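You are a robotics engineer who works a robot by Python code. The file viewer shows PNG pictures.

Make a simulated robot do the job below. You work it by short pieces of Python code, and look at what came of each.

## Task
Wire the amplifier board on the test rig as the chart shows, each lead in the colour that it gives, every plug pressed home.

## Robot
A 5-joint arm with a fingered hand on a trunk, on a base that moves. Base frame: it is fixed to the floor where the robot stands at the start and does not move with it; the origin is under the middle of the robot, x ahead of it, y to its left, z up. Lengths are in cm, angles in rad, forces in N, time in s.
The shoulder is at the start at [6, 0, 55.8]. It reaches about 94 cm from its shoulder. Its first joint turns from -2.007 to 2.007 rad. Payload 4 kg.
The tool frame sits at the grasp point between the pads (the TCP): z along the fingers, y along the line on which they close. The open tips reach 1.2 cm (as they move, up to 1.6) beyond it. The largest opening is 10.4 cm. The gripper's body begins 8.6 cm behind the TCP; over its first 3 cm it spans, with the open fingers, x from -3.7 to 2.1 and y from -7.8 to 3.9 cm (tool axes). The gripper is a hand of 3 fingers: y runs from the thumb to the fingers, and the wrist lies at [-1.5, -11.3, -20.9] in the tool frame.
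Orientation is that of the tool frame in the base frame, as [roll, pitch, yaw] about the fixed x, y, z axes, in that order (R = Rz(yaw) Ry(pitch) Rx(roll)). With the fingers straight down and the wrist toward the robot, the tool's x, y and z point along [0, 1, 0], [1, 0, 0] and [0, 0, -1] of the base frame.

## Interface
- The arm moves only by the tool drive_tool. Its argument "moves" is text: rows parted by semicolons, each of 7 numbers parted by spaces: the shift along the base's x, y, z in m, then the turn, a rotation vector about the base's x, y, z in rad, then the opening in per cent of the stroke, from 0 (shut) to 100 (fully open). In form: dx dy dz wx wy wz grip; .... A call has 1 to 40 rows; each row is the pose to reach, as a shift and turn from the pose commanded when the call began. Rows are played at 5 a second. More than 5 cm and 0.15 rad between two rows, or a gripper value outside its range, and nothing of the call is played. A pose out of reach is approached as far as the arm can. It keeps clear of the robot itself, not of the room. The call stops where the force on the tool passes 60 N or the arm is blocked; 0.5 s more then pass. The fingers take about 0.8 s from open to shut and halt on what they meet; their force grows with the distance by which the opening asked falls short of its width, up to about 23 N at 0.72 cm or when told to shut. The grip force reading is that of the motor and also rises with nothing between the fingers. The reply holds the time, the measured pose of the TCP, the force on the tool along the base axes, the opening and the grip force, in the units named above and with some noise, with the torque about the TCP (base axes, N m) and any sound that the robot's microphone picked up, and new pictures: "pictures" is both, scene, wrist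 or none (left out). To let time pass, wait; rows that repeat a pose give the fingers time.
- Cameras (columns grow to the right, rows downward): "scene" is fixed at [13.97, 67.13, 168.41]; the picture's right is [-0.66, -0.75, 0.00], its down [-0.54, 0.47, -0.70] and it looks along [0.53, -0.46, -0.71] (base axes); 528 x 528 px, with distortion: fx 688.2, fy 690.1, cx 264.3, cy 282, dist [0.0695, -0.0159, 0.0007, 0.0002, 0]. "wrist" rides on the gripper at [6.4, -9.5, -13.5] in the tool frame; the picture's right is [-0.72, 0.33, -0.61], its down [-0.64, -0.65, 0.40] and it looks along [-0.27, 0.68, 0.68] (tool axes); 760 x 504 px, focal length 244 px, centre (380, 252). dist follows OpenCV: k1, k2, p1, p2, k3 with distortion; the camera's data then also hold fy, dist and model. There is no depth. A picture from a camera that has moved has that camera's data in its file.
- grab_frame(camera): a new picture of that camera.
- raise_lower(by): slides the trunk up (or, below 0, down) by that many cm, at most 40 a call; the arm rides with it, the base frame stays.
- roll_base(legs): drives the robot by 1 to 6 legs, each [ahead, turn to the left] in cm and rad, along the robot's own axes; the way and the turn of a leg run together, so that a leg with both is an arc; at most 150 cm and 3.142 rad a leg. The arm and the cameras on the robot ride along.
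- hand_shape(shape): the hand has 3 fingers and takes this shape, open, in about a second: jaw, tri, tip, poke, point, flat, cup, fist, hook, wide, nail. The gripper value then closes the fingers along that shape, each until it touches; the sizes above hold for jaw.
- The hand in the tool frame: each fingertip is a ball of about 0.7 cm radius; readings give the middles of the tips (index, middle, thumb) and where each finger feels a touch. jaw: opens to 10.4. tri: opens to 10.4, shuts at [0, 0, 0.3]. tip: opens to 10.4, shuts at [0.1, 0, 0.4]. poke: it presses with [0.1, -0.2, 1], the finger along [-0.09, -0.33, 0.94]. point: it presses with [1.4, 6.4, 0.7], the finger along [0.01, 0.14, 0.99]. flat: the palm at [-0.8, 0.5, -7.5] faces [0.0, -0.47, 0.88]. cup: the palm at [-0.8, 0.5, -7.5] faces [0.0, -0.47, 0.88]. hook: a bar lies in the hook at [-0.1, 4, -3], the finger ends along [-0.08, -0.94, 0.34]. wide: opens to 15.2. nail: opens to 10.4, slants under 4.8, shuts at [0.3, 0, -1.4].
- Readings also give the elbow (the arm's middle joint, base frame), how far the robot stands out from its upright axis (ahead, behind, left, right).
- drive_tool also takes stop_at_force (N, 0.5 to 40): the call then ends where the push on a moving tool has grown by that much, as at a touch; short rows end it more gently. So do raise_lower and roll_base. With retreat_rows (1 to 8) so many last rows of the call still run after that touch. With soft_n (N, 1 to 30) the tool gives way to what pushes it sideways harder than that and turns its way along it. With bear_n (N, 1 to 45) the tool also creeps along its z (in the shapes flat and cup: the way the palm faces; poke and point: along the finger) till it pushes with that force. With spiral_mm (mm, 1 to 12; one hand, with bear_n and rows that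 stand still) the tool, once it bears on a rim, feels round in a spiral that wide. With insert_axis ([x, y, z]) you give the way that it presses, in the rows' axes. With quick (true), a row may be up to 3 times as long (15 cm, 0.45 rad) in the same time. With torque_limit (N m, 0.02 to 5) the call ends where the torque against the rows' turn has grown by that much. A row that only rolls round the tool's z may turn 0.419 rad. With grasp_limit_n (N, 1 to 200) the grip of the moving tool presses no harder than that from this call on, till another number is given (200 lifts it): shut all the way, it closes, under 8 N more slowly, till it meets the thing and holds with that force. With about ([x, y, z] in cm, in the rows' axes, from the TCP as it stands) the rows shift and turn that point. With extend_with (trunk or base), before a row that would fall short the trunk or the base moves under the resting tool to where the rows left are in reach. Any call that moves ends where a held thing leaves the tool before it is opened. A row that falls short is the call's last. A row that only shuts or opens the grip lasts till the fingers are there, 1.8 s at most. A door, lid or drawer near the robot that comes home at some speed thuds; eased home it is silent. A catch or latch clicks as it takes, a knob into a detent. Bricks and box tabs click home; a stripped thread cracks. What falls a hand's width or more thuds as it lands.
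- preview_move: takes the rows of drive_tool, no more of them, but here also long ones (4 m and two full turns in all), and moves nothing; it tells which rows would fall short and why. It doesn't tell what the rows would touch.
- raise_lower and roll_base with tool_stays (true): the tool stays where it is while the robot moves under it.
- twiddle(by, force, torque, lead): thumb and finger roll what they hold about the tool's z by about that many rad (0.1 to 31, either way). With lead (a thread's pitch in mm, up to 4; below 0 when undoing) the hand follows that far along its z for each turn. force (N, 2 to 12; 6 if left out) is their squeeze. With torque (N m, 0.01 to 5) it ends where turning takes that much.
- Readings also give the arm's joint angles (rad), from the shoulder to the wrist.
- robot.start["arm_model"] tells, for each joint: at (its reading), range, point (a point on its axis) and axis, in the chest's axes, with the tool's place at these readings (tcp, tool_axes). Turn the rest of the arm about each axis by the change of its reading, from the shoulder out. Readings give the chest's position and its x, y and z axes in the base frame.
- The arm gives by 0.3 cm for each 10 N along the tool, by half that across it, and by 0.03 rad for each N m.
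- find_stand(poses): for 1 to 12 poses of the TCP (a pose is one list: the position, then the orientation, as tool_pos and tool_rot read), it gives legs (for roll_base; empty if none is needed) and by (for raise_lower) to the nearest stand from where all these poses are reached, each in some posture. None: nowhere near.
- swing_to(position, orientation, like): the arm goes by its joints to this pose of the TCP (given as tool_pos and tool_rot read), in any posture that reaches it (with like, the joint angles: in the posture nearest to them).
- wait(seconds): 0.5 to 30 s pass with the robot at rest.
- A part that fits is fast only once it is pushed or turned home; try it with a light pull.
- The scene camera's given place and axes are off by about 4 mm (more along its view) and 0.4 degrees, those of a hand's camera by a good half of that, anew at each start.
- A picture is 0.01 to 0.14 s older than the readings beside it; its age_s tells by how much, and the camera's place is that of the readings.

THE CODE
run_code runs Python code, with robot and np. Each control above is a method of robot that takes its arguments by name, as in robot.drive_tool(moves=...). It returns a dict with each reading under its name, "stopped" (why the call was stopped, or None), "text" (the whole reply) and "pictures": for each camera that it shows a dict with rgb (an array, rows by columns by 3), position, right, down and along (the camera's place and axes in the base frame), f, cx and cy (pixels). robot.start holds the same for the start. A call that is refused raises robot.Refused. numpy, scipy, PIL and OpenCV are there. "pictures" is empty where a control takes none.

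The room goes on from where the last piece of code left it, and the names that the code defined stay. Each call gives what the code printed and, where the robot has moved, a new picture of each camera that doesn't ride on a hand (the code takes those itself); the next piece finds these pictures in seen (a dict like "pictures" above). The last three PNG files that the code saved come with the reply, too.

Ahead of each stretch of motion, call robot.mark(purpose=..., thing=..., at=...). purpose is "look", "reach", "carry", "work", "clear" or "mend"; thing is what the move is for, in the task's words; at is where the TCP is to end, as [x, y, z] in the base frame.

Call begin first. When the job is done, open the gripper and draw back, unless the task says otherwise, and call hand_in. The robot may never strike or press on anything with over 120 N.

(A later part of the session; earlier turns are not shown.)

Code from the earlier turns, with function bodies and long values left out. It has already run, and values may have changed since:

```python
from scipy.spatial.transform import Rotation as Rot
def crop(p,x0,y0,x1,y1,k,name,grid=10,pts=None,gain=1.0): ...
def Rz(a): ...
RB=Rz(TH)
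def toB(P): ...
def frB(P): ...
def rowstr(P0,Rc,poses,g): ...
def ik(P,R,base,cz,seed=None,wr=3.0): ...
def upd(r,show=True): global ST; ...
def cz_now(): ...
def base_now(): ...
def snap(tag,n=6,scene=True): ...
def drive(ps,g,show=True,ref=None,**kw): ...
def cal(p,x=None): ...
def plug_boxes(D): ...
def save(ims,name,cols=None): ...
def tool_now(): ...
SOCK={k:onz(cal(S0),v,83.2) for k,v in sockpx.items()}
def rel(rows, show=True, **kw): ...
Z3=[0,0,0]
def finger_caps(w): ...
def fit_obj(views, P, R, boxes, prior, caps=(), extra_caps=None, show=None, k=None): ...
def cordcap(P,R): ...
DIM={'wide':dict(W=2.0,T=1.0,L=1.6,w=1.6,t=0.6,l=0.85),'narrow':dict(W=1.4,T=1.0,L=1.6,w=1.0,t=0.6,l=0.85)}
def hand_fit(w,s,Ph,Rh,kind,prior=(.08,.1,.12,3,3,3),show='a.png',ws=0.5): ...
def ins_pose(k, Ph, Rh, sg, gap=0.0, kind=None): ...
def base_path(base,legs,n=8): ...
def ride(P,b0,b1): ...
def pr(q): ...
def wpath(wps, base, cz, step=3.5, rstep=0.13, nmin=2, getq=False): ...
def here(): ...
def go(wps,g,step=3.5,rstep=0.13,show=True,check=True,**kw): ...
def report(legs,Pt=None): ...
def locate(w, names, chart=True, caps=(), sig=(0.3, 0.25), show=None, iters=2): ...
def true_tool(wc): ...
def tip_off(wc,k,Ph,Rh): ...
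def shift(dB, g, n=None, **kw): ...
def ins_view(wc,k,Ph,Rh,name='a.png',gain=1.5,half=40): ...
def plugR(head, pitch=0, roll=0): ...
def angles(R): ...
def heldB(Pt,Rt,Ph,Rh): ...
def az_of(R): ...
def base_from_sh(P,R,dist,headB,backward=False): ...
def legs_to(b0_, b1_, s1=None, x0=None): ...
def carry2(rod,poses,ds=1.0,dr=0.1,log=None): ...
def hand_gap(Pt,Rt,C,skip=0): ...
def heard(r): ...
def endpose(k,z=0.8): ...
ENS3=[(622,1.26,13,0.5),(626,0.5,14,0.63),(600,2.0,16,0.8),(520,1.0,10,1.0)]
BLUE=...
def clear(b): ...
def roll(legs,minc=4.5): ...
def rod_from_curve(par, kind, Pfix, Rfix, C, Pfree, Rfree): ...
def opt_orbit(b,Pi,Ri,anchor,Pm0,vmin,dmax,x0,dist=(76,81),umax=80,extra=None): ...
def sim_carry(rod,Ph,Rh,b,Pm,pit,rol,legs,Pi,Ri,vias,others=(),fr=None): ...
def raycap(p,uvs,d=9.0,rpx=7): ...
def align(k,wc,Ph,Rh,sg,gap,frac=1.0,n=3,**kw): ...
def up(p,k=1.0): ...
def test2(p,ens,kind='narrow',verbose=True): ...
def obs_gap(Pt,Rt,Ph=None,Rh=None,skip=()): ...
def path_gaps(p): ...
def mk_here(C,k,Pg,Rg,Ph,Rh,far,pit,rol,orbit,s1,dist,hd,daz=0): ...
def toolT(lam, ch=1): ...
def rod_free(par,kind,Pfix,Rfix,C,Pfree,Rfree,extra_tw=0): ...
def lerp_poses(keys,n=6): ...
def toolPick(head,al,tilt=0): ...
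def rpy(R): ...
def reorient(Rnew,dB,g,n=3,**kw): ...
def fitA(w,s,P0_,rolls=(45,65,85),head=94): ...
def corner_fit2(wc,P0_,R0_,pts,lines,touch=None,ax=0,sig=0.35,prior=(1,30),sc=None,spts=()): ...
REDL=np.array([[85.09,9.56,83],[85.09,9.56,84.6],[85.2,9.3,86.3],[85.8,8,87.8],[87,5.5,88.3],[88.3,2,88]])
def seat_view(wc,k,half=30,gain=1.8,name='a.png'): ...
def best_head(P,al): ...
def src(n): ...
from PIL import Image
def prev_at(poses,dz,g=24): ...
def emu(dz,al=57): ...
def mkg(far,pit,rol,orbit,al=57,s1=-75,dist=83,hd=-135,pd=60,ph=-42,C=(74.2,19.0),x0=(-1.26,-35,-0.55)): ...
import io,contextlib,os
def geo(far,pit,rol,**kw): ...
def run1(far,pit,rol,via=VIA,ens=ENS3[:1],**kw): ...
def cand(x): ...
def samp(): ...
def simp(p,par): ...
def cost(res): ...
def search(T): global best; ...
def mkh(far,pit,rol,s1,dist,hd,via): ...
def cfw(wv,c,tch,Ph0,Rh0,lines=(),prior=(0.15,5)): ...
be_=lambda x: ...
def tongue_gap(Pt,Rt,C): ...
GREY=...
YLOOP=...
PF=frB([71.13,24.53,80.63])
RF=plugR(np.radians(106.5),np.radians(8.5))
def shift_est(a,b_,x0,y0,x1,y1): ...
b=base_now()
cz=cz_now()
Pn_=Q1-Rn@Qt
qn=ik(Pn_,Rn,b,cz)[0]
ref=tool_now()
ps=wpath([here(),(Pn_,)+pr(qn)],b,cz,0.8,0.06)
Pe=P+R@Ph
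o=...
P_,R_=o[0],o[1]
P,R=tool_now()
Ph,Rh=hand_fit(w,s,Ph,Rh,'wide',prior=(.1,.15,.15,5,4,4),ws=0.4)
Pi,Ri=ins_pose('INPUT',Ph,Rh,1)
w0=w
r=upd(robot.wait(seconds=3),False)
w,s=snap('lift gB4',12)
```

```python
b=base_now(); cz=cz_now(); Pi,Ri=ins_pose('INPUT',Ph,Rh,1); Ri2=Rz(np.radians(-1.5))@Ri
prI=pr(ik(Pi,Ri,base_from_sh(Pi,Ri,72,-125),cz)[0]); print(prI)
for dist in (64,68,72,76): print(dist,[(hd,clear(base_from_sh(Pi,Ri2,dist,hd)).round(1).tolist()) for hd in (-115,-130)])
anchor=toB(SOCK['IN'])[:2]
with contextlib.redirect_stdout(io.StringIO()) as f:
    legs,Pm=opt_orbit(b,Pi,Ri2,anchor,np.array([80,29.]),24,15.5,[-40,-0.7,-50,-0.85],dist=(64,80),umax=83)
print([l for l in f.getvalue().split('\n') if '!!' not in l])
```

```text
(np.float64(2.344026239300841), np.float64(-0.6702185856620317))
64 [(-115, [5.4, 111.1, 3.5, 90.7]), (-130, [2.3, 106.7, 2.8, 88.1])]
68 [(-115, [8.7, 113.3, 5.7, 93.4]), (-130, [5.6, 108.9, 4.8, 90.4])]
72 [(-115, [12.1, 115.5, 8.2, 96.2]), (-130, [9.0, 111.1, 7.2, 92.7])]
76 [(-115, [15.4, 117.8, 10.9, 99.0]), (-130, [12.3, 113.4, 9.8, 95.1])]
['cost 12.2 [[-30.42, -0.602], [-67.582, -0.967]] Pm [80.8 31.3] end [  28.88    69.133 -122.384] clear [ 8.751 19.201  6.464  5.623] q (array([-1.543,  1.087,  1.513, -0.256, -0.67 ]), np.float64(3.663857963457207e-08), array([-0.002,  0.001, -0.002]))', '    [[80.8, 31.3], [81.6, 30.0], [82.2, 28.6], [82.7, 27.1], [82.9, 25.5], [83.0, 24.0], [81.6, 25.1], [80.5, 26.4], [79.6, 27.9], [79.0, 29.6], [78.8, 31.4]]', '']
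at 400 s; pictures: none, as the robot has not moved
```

```python
Pfix,Rfix=endpose('IN'); rod=rod_from_curve(ENS3[0],'wide',Pfix,Rfix,GREY[::-1],toB(PF),RB.T@RF)
rod=carry2(rod,[heldB(*tool_now(),Ph,Rh)])
Pm3=np.array([80.8,31.0,88.6]); be=base_path(b,legs)[-1]
with contextlib.redirect_stdout(io.StringIO()) as f:
    r_,log=sim_carry(rod,Ph,Rh,b,Pm3,prI[0],prI[1],legs,Pi,Ri,[([80.3,27.5,87.6],0.7)],others=(YLOOP,REDL,BLUE))
print(f.getvalue().replace('np.float64','')[:4200])
h=here(); W=[(frB([75,27.5,86.6]),h[1]+0.12,0.65),(frB(Pm3),prI[0],prI[1])]
ps=wpath([h]+W,b,cz); g=[obs_gap(*x,Ph,Rh) for x in ps]; print(len(ps),{k:round(min(x[k] for x in g),1) for k in g[0]},min(hand_gap(*x,YLOOP) for x in ps))
bp=base_path(b,legs,8); g=[obs_gap(ride(ps[-1][0],b,x),Rz(x[2]-b[2])@ps[-1][1],Ph,Rh) for x in bp]; print({k:round(min(x[k] for x in g),1) for k in g[0]},min(hand_gap(ride(ps[-1][0],b,x),Rz(x[2]-b[2])@ps[-1][1],YLOOP) for x in bp))
print(robot.preview_move(moves=rowstr(*tool_now(),ps,0))['text'][:60])
```

```text
curve length 24.892086308747643
twist -3.15382074209409
0 [72.1 25.8 83.3] [100.  -1.  -3.] mid [80.  15.  89.3] [73.8 17.4 85.4] zmin 83.4 F 24.3 gap own ((-1.4), 7) [(2.3), (10.7), (9.7)]
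2 [72.6 26.1 83.6] [102.   4.  -6.] mid [80.2 15.  89.6] [74.1 17.7 86. ] zmin 83.8 F 26.9 gap own ((-0.8), 7) [(2.3), (11.0), (9.3)]
4 [73.4 26.5 84. ] [105.  13. -12.] mid [80.6 15.1 90.2] [74.6 18.2 86.9] zmin 84.5 F 29.5 gap own ((0.1), 7) [(3.0), (11.8), (8.9)]
6 [74.5 27.1 84.4] [108.  23. -18.] mid [81.2 15.4 90.8] [75.3 19.  88.2] zmin 85.5 F 31.2 gap own ((0.4), 4) [(4.8), (12.2), (9.2)]
8 [75.7 27.8 85. ] [112.  36. -24.] mid [81.9 15.9 91.5] [76.3 20.1 89.7] zmin 86.6 F 32.7 gap own ((0.4), 5) [(6.5), (12.8), (10.2)]
10 [77.  28.5 85.7] [116.  48. -30.] mid [82.9 16.7 92.1] [77.6 21.6 91.4] zmin 86.6 F 33.0 gap own ((0.4), 5) [(7.7), (14.0), (11.9)]
12 [78.2 29.2 86.3] [121.  61. -35.] mid [83.9 17.6 92.5] [79.2 23.3 93. ] zmin 86.6 F 32.1 gap own ((0.4), 4) [(7.9), (15.5), (13.9)]
14 [79.4 29.8 87. ] [125.  72. -41.] mid [84.9 18.7 92.5] [81.  24.9 94.1] zmin 86.6 F 30.6 gap own ((0.4), 5) [(8.2), (16.9), (15.9)]
16 [80.4 30.4 87.5] [128.  81. -45.] mid [85.7 19.6 92.3] [82.7 26.3 94.7] zmin 86.6 F 29.3 gap own ((0.6), 5) [(8.6), (17.9), (17.5)]
18 [81.1 30.9 87.9] [131.  88. -48.] mid [86.1 20.2 92. ] [83.8 27.  94.8] zmin 86.6 F 29.2 gap own ((0.9), 4) [(9.1), (18.2), (18.7)]
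20 [81.8 30.2 88. ] [-35.  90. 148.] mid [86.6 20.1 91.9] [84.7 26.9 95.1] zmin 86.6 F 28.4 gap own ((0.8), 5) [(8.3), (17.7), (18.9)]
22 [82.6 28.3 88. ] [-44.  90. 148.] mid [87.3 19.5 92. ] [85.4 25.8 95.5] zmin 86.6 F 28.5 gap own ((0.6), 5) [(6.6), (16.3), (18.4)]
24 [83.1 26.4 88. ] [-52.  90. 148.] mid [88.  19.  91.9] [85.8 24.6 95.8] zmin 86.6 F 28.5 gap own ((0.5), 4) [(5.0), (15.0), (17.6)]
26 [83.3 24.4 88. ] [-61.  90. 148.] mid [88.5 18.5 91.8] [85.8 23.2 96. ] zmin 86.6 F 28.6 gap own ((0.3), 4) [(3.6), (13.5), (16.4)]
28 [82.3 24.  88. ] [-72.  90. 148.] mid [88.2 18.6 91.9] [84.9 22.9 96.1] zmin 86.6 F 27.7 gap own ((0.3), 5) [(4.0), (13.6), (16.7)]
30 [80.6 25.6 88. ] [-86.  90. 148.] mid [87.  18.9 92.3] [83.3 23.8 95.9] zmin 86.6 F 27.7 gap own ((0.5), 4) [(6.2), (16.0), (18.9)]
32 [79.4 27.5 88. ] [-100.   90.  148.] mid [85.9 19.2 92.4] [82.2 24.8 95.6] zmin 86.6 F 27.4 gap own ((0.7), 5) [(8.4), (18.6), (21.5)]
34 [78.6 29.7 88. ] [-114.   90.  148.] mid [84.9 19.7 92.2] [81.4 26.1 95. ] zmin 86.6 F 27.2 gap own ((1.0), 4) [(10.3), (20.7), (23.8)]
36 [79.9 27.8 87.4] [-123.   90.  147.] mid [85.6 18.9 92.5] [82.1 25.  95.1] zmin 86.6 F 28.8 gap own ((0.6), 4) [(7.7), (18.3), (21.5)]
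38 [81.1 25.  83.8] [ -6.  90. -96.] mid [85.3 18.5 92.5] [81.1 24.  92.6] zmin 86.6 F 32.9 gap own ((0.3), 4) [(4.8), (15.0), (18.7)]

19 {'printer': 5.1, 'label': 7.8, 'trafo': 5.4, 'spare': 9.7, 'caps': 12.3, 'sink': 15.7, 'inputb': 2.3} (np.float64(2.3), 7)
{'printer': 5.1, 'label': 7.8, 'trafo': 3.5, 'spare': 9.4, 'caps': 7.6, 'sink': 12.5, 'inputb': 2.7} (np.float64(3.0), 2)
every row is in reach
fingertips at the last pose, as now be
at 400 s; pictures: scene
```

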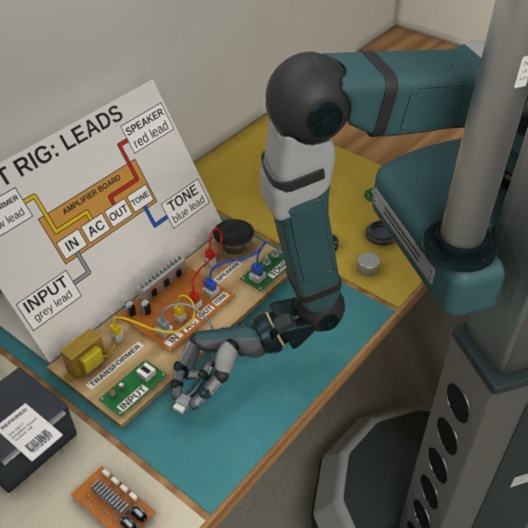

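```python
w0=w
r=go(W,0,show=False); print(ST['width'],ST['gripper_force'],ST.get('touch'),ST['force'],heard(r))
w,s=snap('far gB',8)
Ph2,Rh2=hand_fit(w,None,Ph,Rh,'wide',prior=(.08,.15,.15,5,4,4),show=None); print(az_of(ins_pose('INPUT',Ph2,Rh2,1)[1]))
save([crop(x,340,280,394,322,14,None,grid=2*2,gain=g_) for x,g_ in ((w0,1.2),(w,1.6))],'a.png',cols=2)
Image.fromarray(up(w,1.5)).save('b.png')
```

```text
rows 19 stopped None off target (bench) [-0.024 -0.006 -0.011] [ 0.047 -0.235 -0.006]
1.31 10.2 [[-0.01, 1.16, 0.39], None, [-0.01, -0.92, 0.28]] [-0.5, 0.1, 0.7] []
moved in hand [ 0.015  0.124 -0.023  3.666 -2.527 -0.128] sd [0.044 0.052 0.046 0.806 1.179 1.113] [8.8]
(np.float64(-30.717627102320648), np.float64(48.36759469460926))
at 405 s; pictures: scene, a.png, b.png
```

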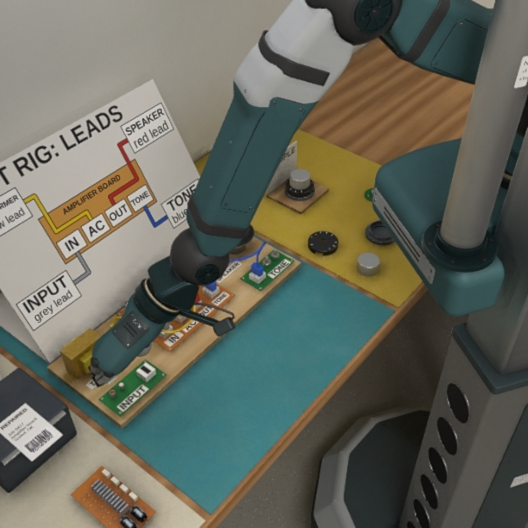

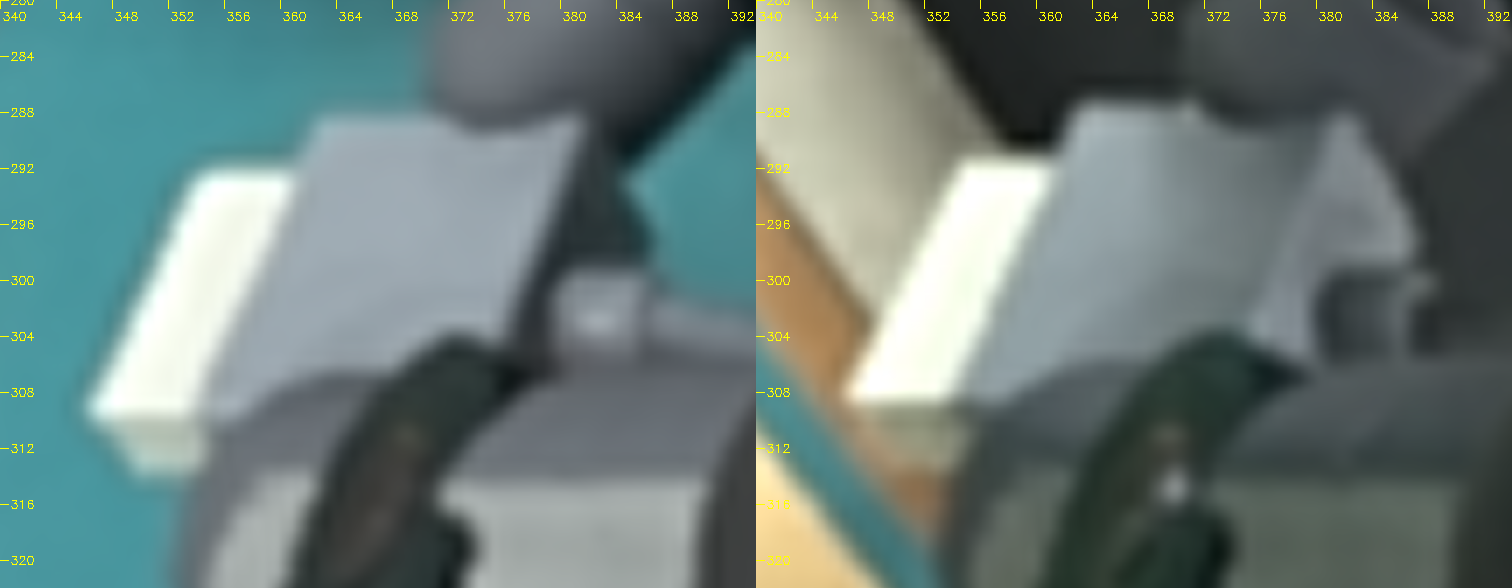

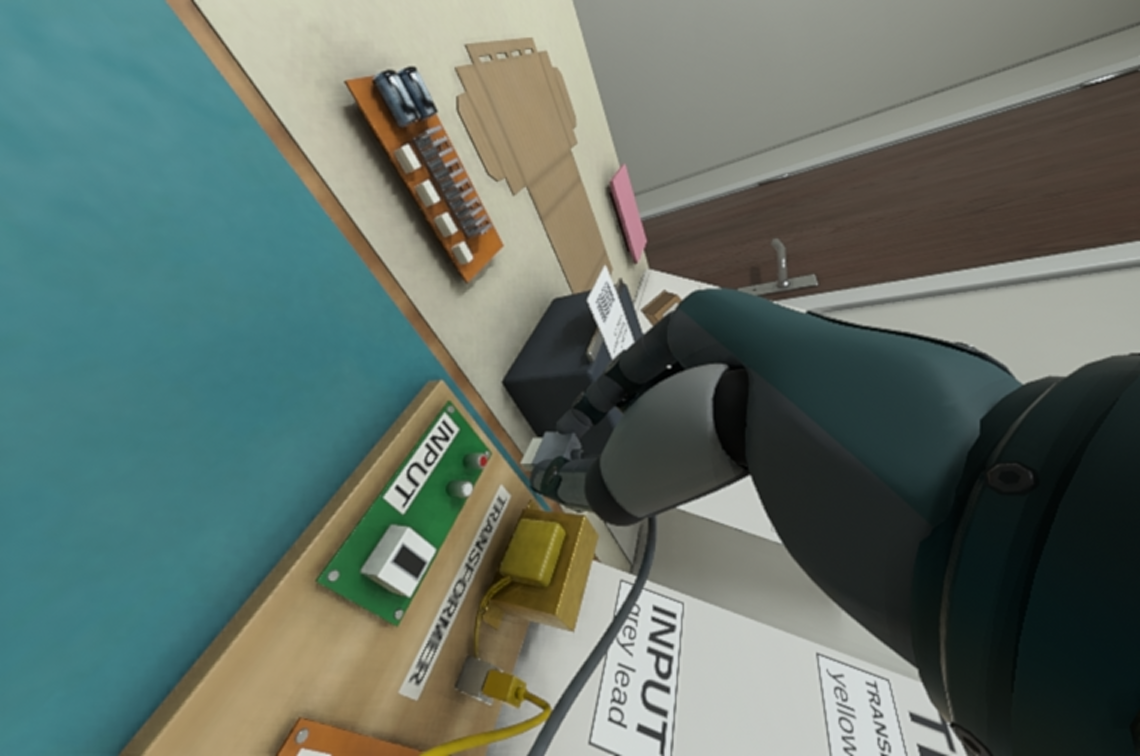

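```python
tch=[np.array([0,1.11,0.37]),np.array([0.0,-0.92,0.3])]
Pa_,Ra_=cfw(w0,[(354.1,292.1),(346.1,309.6),(349.8,314.0),(362.9,288.2),(354.2,310.5),(381.8,288.0)],tch,Ph,Rh,be_((375.7,304)))
Pb_,Rb_=cfw(w,[(354.5,291.1),(346.3,308.6),None,(363.0,287.2),(354.2,309.3),(381.7,287.9)],tch,Ph,Rh,be_((375.3,303)))
print(np.degrees(Rot.from_matrix(Ra_.T@Rb_).as_rotvec()),az_of(ins_pose('INPUT',Pa_,Ra_,1)[1]),az_of(ins_pose('INPUT',Pb_,Rb_,1)[1]))
Ph,Rh=Pb_,Rb_; Pi,Ri=ins_pose('INPUT',Ph,Rh,1)
az=az_of(Ri)[0]; be=base_from_sh(Pi,Rz(np.radians(-33-az))@Ri,70.5,-122); legs=legs_to(b,be,-30.4,[-0.6,-67,-0.97]); report(legs)
Pn,Rn=tool_now(); bp=base_path(b,legs,8); g=[obs_gap(ride(Pn,b,x),Rz(x[2]-b[2])@Rn,Ph,Rh) for x in bp]; gm={k:round(min(x[k] for x in g),1) for k in g[0]}; print(gm)
if min(gm.values())>2 and abs(az+33)<4:
    roll(legs,minc=4.5)
    w0=w; w,s=snap('left gB',8); print(toB(tool_now()[0]),ST['force'])
    save([crop(x,340,280,394,322,14,None,grid=2*2,gain=g_) for x,g_ in ((w0,1.6),(w,1.8))],'a.png',cols=2)
    Image.fromarray(up(w,1.5)).save('b.png')
```

```text
res [-0.4 -0.   0.5 -0.5  0.3  0.3  0.4  0.2 -1.1 -0.1 -0.4 -0.3 -0.8 -0.4] sd [0.03 0.07 0.06] [0.8 1.  0.8] pose [72.09  25.831 83.291] [100.536  -1.936  -2.877]
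touch in plug axes [[-1.05, 0.36, -0.3], [0.98, 0.49, -0.28]]
res [-0.3  0.1  0.2 -0.6  1.   0.8 -1.8  0.8 -0.2 -1.4 -1.1  0.2] sd [0.06 0.06 0.05] [0.9 0.8 1.2] pose [81.349 31.127 87.971] [102.009  88.864 -79.859]
touch in plug axes [[-1.0, 0.35, -0.3], [1.03, 0.49, -0.34]]
[ 0.583 -1.564 -0.264] (np.float64(-33.15183795455081), np.float64(43.33032619164304)) (np.float64(-33.78113109120721), np.float64(44.95646327463406))
legs [[-30.4, -0.584], [-67.15, -0.978]] end [  27.826   68.546 -122.   ] min clear [ 9.851 19.201  7.65   5.623]
tool path [[80.8, 31.0], [81.5, 29.5], [82.0, 27.9], [82.2, 26.3], [82.2, 24.6], [80.5, 25.8], [79.1, 27.3], [78.1, 29.1], [77.6, 31.1]]
{'printer': 5.1, 'label': 7.8, 'trafo': 3.9, 'spare': 9.5, 'caps': 8.6, 'sink': 13.5, 'inputb': 2.7}
None base [  25.841   69.033 -120.359] planned [  27.826   68.546 -122.   ] 1.33 [[0.0, 1.08, 0.49], None, [0.1, -0.92, 0.27]] []
[76.705 32.847 88.555] [0.3, 0.3, -0.5]
at 411 s; pictures: scene, a.png, b.png
```

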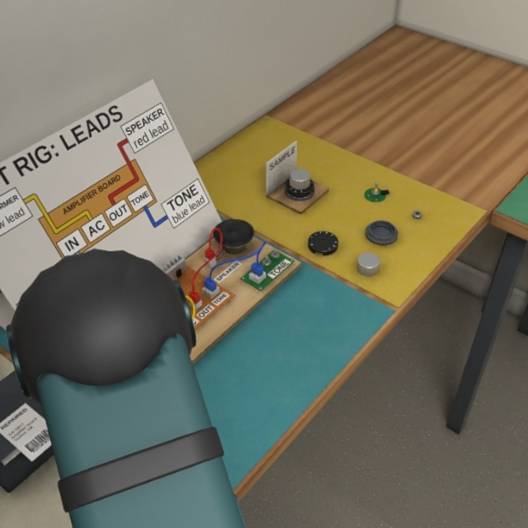

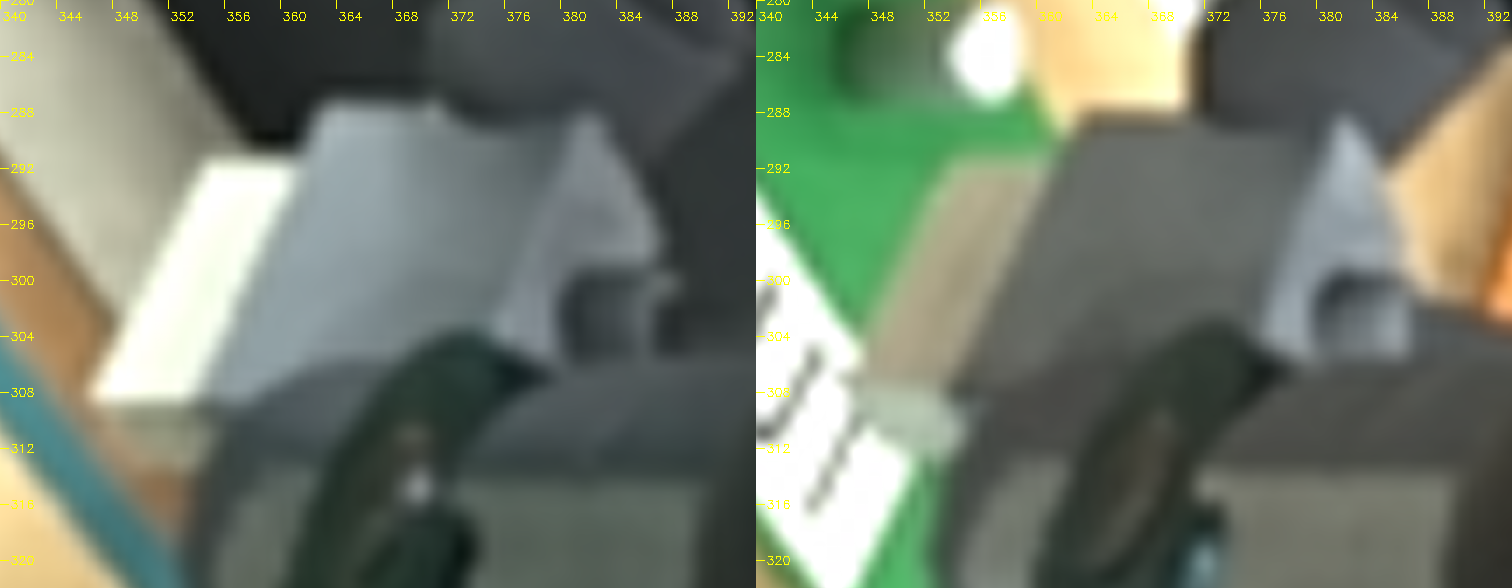

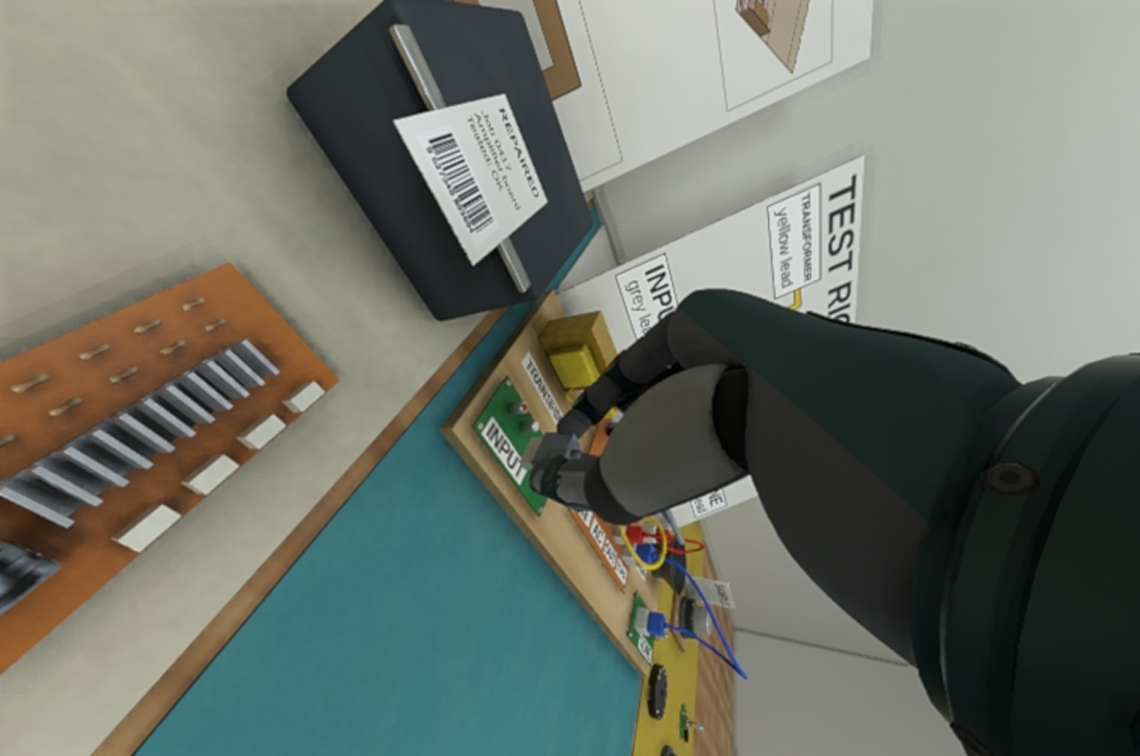

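```python
b=base_now(); cz=cz_now(); Pi,Ri=ins_pose('INPUT',Ph,Rh,1,gap=1.3); qi,e,er=ik(Pi,Ri,b,cz); print(qi,er)
h=here(); W=[(frB([79.6,28.2,87.9]),)+tuple(0.4*np.array(h[1:])+0.6*np.array(pr(qi))),(Pi,)+pr(qi)]
ps=wpath([h]+W,b,cz,2.5); g=[obs_gap(*x,Ph,Rh,skip=('inputb',)) for x in ps+[(ps[-1][0]-[0,0,2.2],ps[-1][1])]]; print(len(ps),{k:round(min(x[k] for x in g),1) for k in g[0]})
r=go(W,0,step=2.5,show=False); print(ST['width'],ST['gripper_force'],ST.get('touch'),ST['force'],heard(r))
w,s=snap('hover INPUT',10)
wc,obs=locate(w,['INPUT'],caps=finger_caps(w),show='b.png')
ins_view(wc,'INPUT',Ph,Rh,gain=1.8); print(tip_off(wc,'INPUT',Ph,Rh))
crop(w,340,280,394,322,22,'c.png',grid=2,gain=2.0)
```

```text
[-1.533  1.099  1.421 -0.164 -0.677] [ 0.61  -0.256  0.616]
4 {'printer': 6.0, 'label': 8.2, 'trafo': 3.0, 'spare': 9.2, 'caps': 9.3, 'sink': 14.3}
rows 4 stopped None off target (bench) [ 0.2   -0.189  0.097] [-0.125 -0.062 -0.02 ]
1.33 10.3 [[-0.09, 1.12, 0.35], None, [0.13, -0.95, 0.33]] [-0.1, -0.3, -0.3] []
view shift (bench) [ 0.045 -0.12  -0.1  ] turn [ 0.059  0.115 -0.079] res {'s_INPUT': [-0.0, 0.0], 'c_RIG': [-0.0, 0.0], 'c_yl': [-0.0, 0.0], 'c_inp': [0.0, -0.0]}
(array([ 0.238, -0.281,  1.259]), array([ 0.546, -0.357,  0.516]))
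at 412 s; pictures: scene, b.png, a.png, c.png
```

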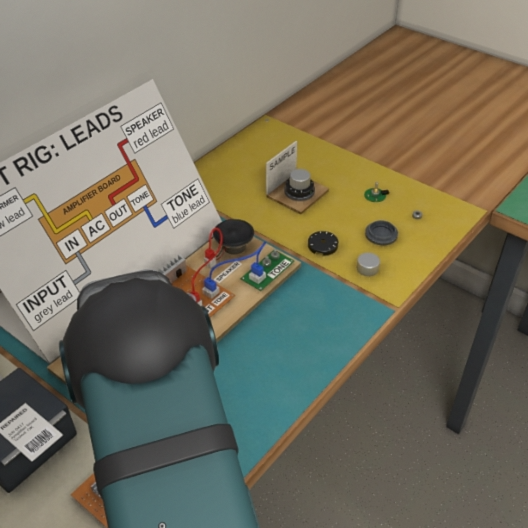

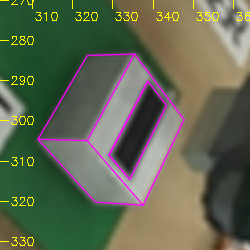

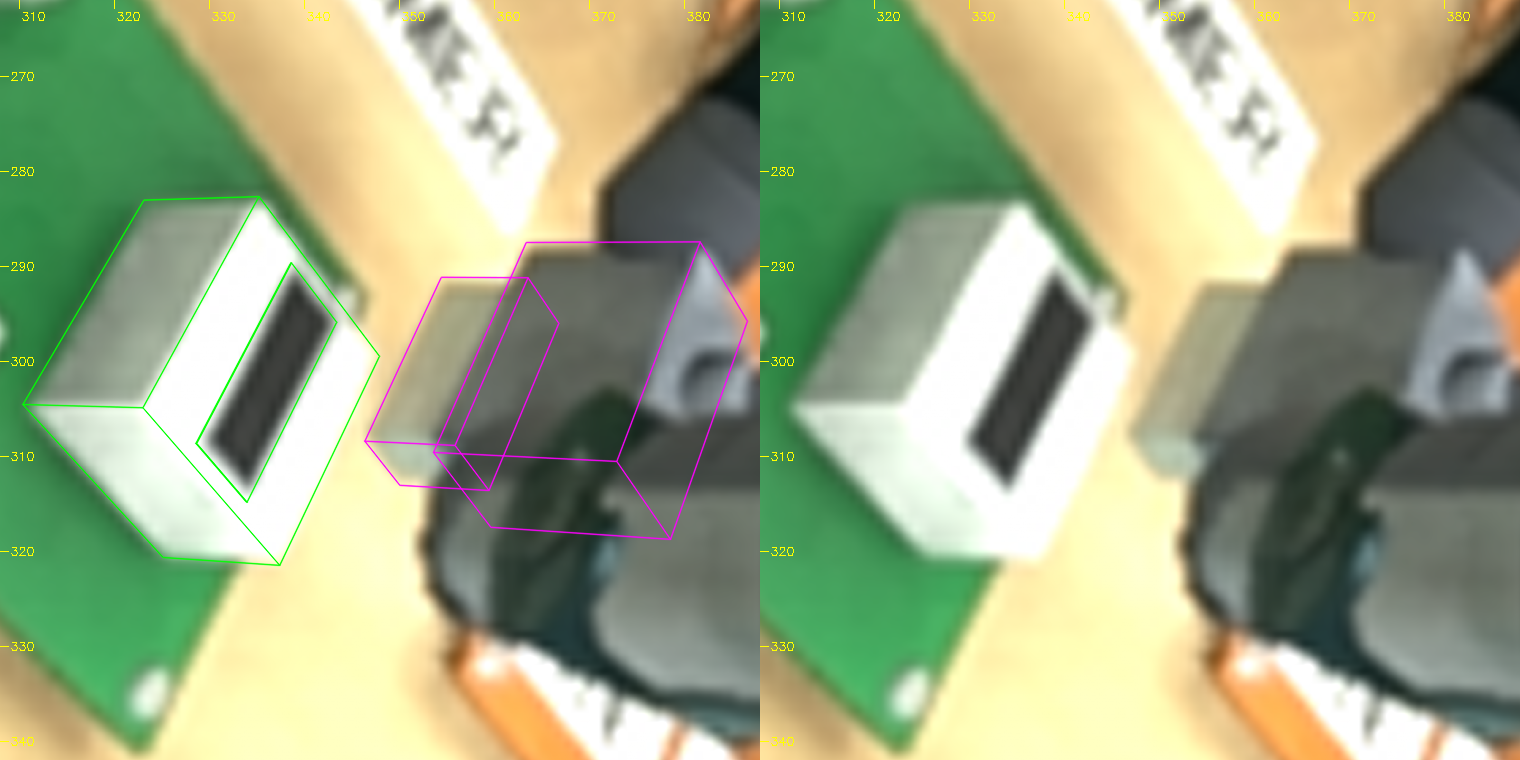

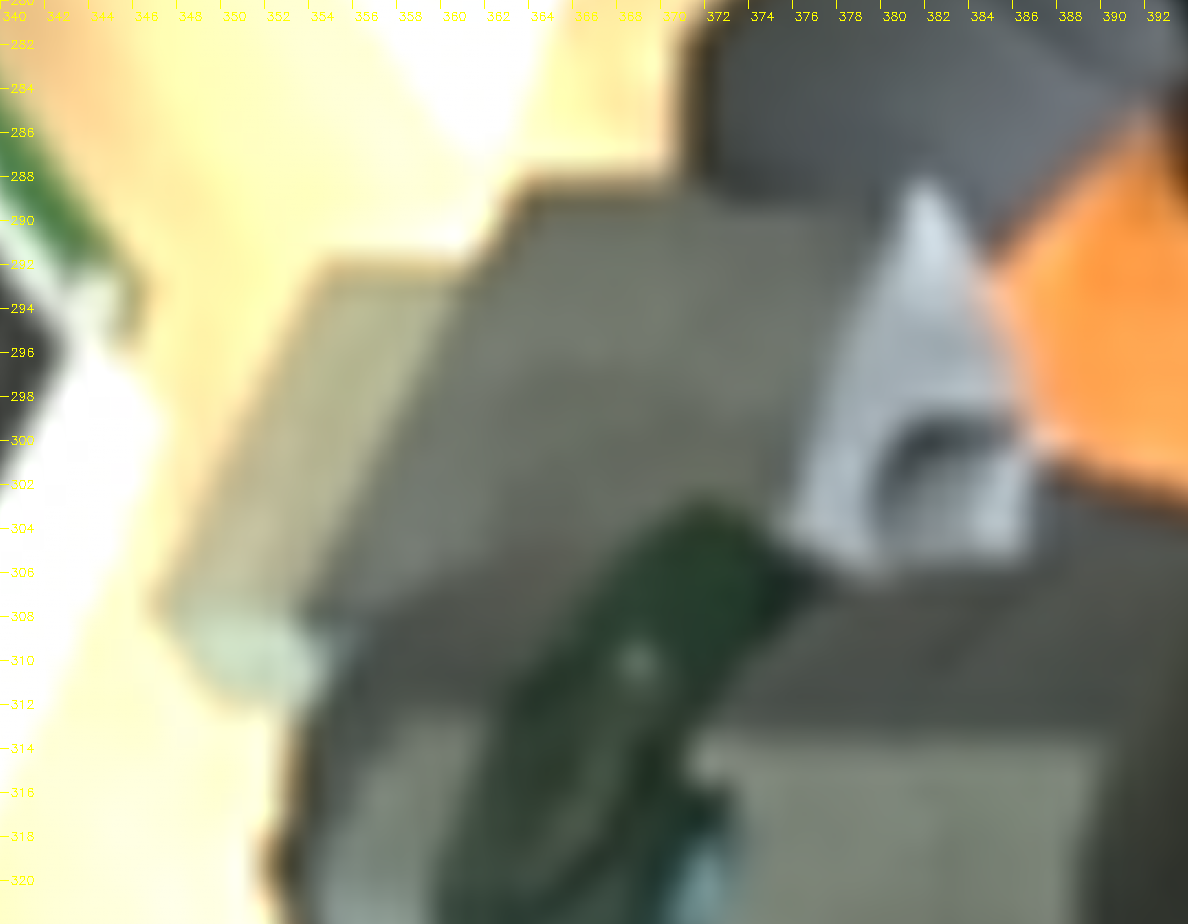

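```python
wcc=dict(wc); wcc['calibrated']=True
Ph,Rh=cfw(wcc,[(354.4,291.3),(346.3,308.1),(349.7,312.6),(363.4,287.6),(353.6,309.0),(381.8,287.7)],[np.array([-0.03,1.11,0.38]),np.array([0.07,-0.93,0.3])],Ph,Rh,be_((375.7,303)),prior=(0.08,2))
print(tip_off(wc,'INPUT',Ph,Rh))
r=align('INPUT',wc,Ph,Rh,1,0.35); print(ST['width'],ST['gripper_force'],ST.get('touch'),ST['force'])
w,s=snap('near INPUT',8,scene=False)
wc,obs=locate(w,['INPUT'],caps=finger_caps(w)+raycap(cal(w),[(351,303),(354,297),(352,308),(356,294),(358,300)]),show='b.png')
ins_view(wc,'INPUT',Ph,Rh,gain=1.6,half=32); print(tip_off(wc,'INPUT',Ph,Rh))
```

```text
res [ 0.1 -0.5 -0.3 -0.1  0.1  0.7  0.3 -0.2 -0.4  0.6  0.1 -0.3 -0.1  0.4] sd [0.04 0.04 0.04] [0.7 0.8 0.9] pose [81.338 24.66  85.871] [ 71.855  88.859 -17.336]
touch in plug axes [[-0.98, 0.36, -0.31], [1.05, 0.55, -0.32]]
(array([ 0.245, -0.277,  1.247]), array([ 1.087, -0.348, -0.809]))
align by [-0.246  0.31  -0.905] [-0.887  0.216  1.034] left [ 0.221 -0.092  0.226]
1.33 10.1 [[0.07, 1.09, 0.41], None, [0.14, -0.89, 0.31]] [0.6, 0.2, 0.5]
view shift (bench) [ 0.031 -0.084 -0.074] turn [ 0.036  0.056 -0.017] res {'s_INPUT': [-0.1, 0.0], 'c_RIG': [0.0, -0.0], 'c_yl': [-0.1, 0.0], 'c_inp': [0.2, 0.0]}
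(array([-0.039,  0.116,  0.32 ]), array([ 0.325, -0.274, -0.06 ]))
at 413 s; pictures: scene, b.png, a.png
```

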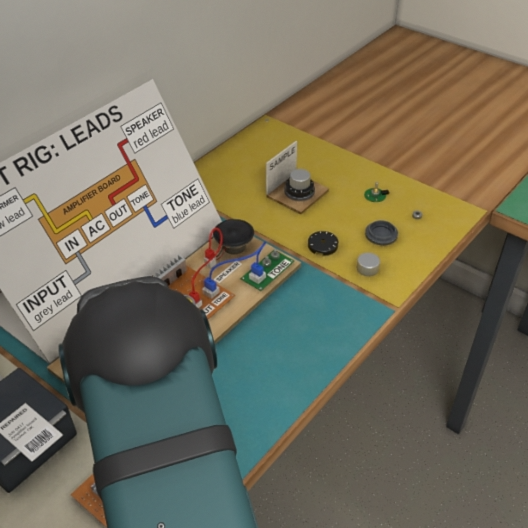

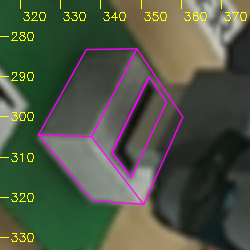

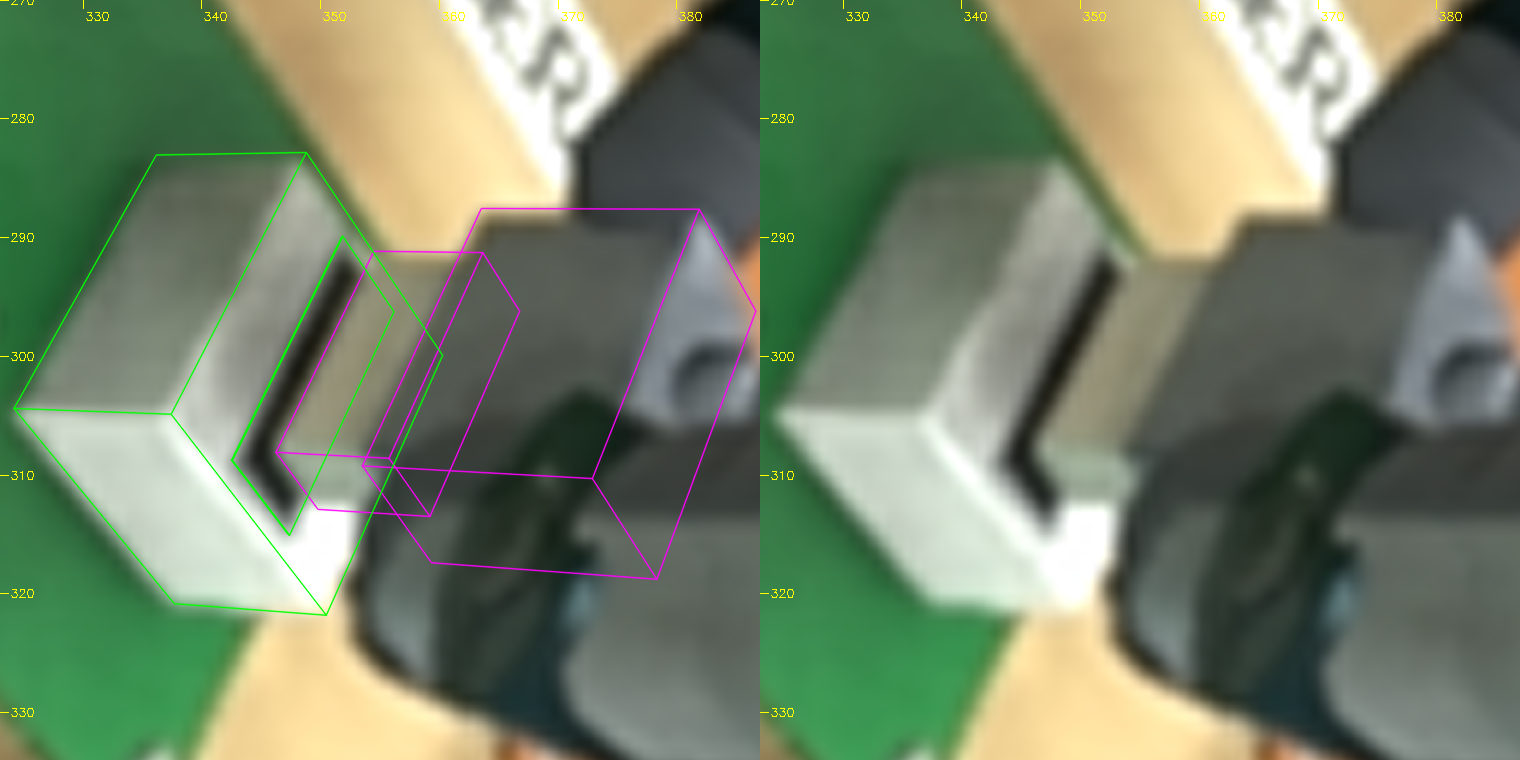

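```python
off=np.array([-0.04,0.13,0.32]); P0i=tool_now()[0]
robot.mark(purpose='work',thing='grey plug into the INPUT socket',at=[float(x) for x in P0i-[0,0,off[2]+0.85]])
zs=np.arange(0.1,off[2]+0.95,0.15)
r=rel([(frB([-off[0],-off[1],-z]),Z3,0) for z in zs],show=False,stop_at_force=6)
d=toB(tool_now()[0]-P0i); dep=-(off[2]+d[2]); print('entered',round(dep,2),'moved',d,toB(r['force']),heard(r),r['stopped'],r['gripper_force'],ST.get('touch'))
w0,s=snap('in INPUT',8,scene=False)
if dep>0.15:
    r=rel([(Z3,Z3,0)]*3,show=False,bear_n=5,insert_axis=[0,0,-1],grasp_limit_n=200); print(toB(tool_now()[0]-P0i),toB(r['force']),r['gripper_force'],r['width'],ST.get('touch'),ST['fingertips'])
w,s=snap('in INPUT2',8,scene=False)
wc,obs=locate(w,['INPUT'],caps=finger_caps(w)+raycap(cal(w),[(354,303),(357,297),(355,308),(359,294),(361,300)]))
ins_view(wc,'INPUT',Ph,Rh,gain=1.7,half=30); print(tip_off(wc,'INPUT',Ph,Rh))
save([crop(x,342,280,394,324,14.5,None,grid=2*2,gain=2.0) for x in (w0,w)],'b.png',cols=2)
```

```text
entered 0.39 moved [ 0.127 -0.075 -0.707] [-0.195  0.642  2.7  ] [] stopped in row 8: the force on the tool changed by as much as was asked; the commanded pose now lies on the row's line, as far along as the tool got 10.3 [[0.09, 1.2, 0.35], None, [-0.02, -0.8, 0.43]]
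[ 0.005 -0.117 -0.759] [ 1.856 -0.419  4.4  ] 23.7 1.38 [[0.15, 1.23, 0.44], None, [-0.03, -0.79, 0.34]] [[0.25, 1.52, 0.46], [-0.78, -0.21, -5.93], [0.0, -1.26, 0.2]]
view shift (bench) [ 0.102  0.015 -0.061] turn [ 0.021 -0.066 -0.09 ] res {'s_INPUT': [-0.1, -0.0], 'c_RIG': [0.0, -0.1], 'c_yl': [-0.1, 0.0], 'c_inp': [0.2, 0.1]}
(array([ 0.057,  0.086, -0.398]), array([ 0.267, -0.438, -0.093]))
at 416 s; pictures: scene, a.png, b.png
```

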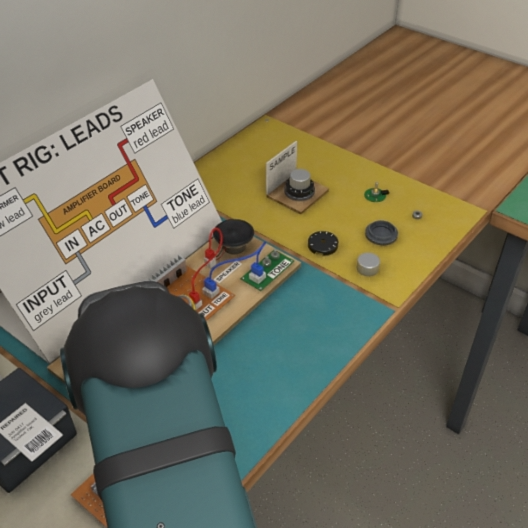

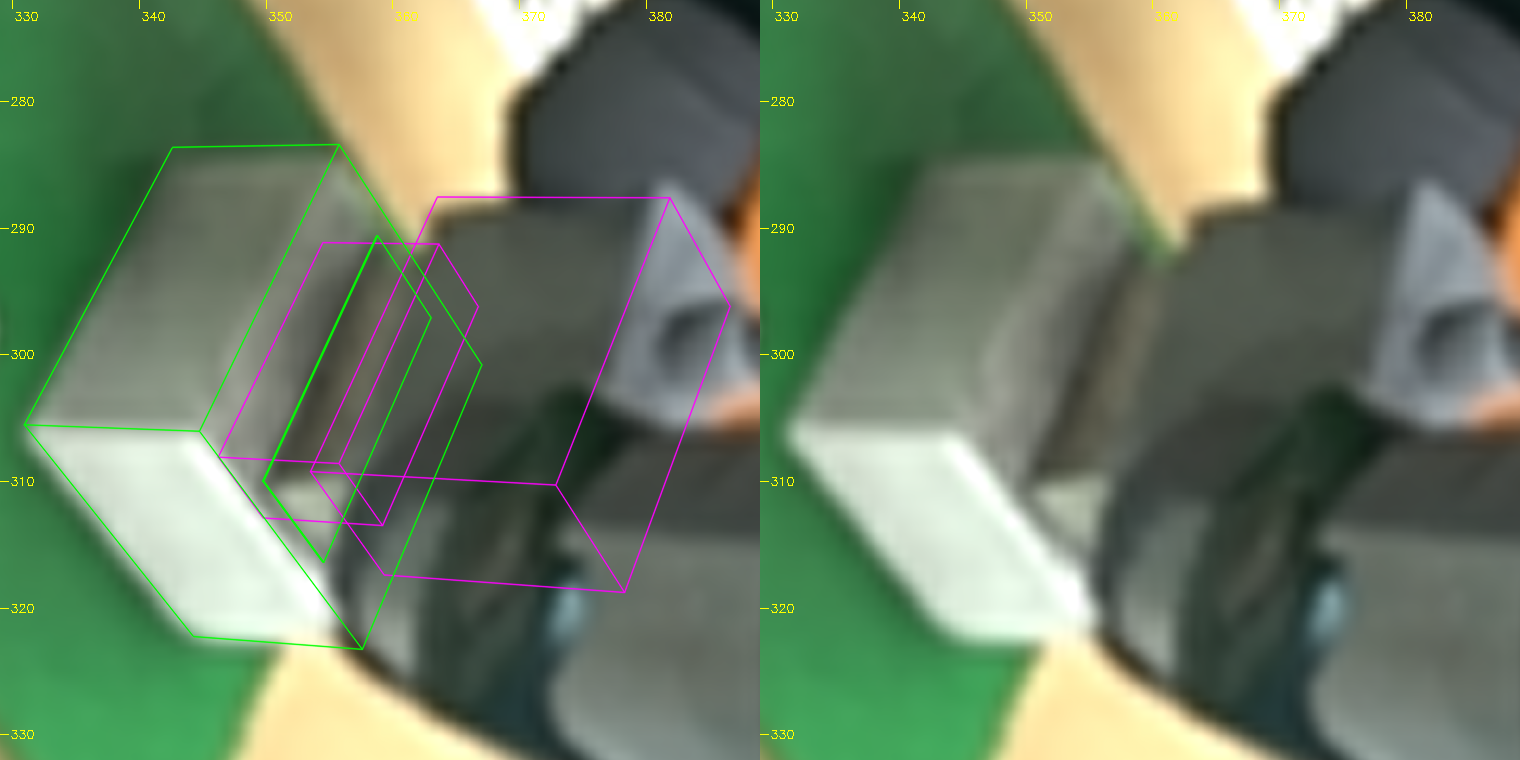

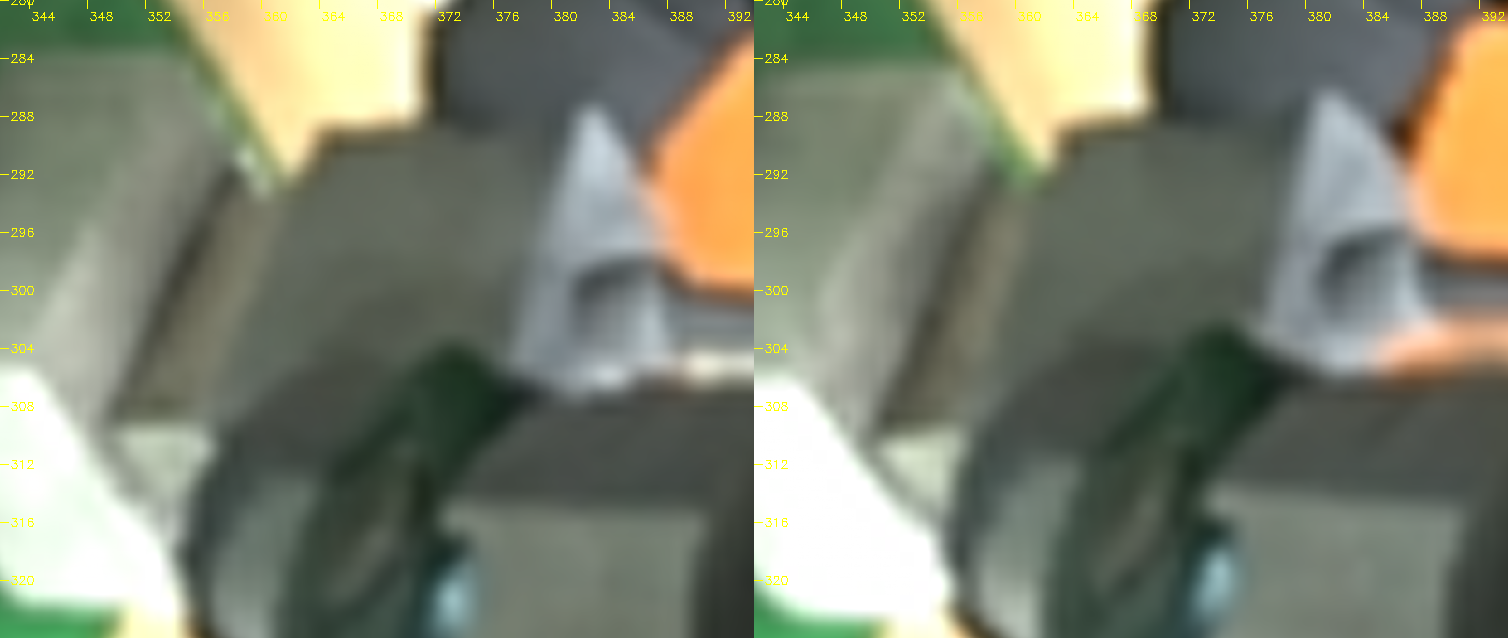

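```python
Pt,Rt=true_tool(wc)
pts=[((-1,0.5,0.8),(363.0,288.4)),((-1,0.5,-0.8),(381.2,285.9))]
lines=[((-1,0.5,-0.8),(1,0.5,-0.8),(377.2,302.4)),((0.8,0.3,1.65),(0.8,0.3,0.8),(351.5,310.3)),((0.8,0.3,1.65),(0.8,0.3,0.8),(356.2,309.6)),((-0.8,0.3,1.65),(-0.8,0.3,0.8),(360.7,292.8)),((-1,0.5,0.8),(1,0.5,0.8),(357.9,302.8)),((-1,0.5,-0.8),(-1,-0.5,-0.8),(386.4,293.1))]
tch=[np.array([0.12,1.21,0.4]),np.array([-0.03,-0.8,0.36])]
Pd,Rd=corner_fit2(wc,Pt+Rt@Ph,Rt@Rh,pts,lines,touch=tch,prior=(0.2,8))
print(tip_off(wc,'INPUT',Pd,Rd))
ins_view(wc,'INPUT',Pd,Rd,gain=1.8,half=28)
Pw=Pt+Rt@Pd; Rw=Rt@Rd
print([ (toB(Pw+Rw@np.array([a,b_,1.65])-SOCK['INPUT'])).round(2).tolist() for a in(-0.8,0.8) for b_ in(-0.3,0.3)])
```

```text
res [-0.1  0.3  0.6 -0.3  0.6 -0.2  0.4 -0.6 -0.8  0.7 -0.1] sd [0.07 0.06 0.06] [1.  1.3 1.5] pose [81.197 25.044 84.316] [-152.69    82.938  117.169]
touch in plug axes [[-1.02, 0.46, -0.29], [0.99, 0.42, -0.13]]
(array([-0.086, -0.018, -0.295]), array([-3.233,  6.279,  0.141]))
[[0.71, -0.32, -0.37], [0.71, 0.28, -0.4], [-0.88, -0.32, -0.19], [-0.88, 0.28, -0.22]]
at 416 s; pictures: a.png
```

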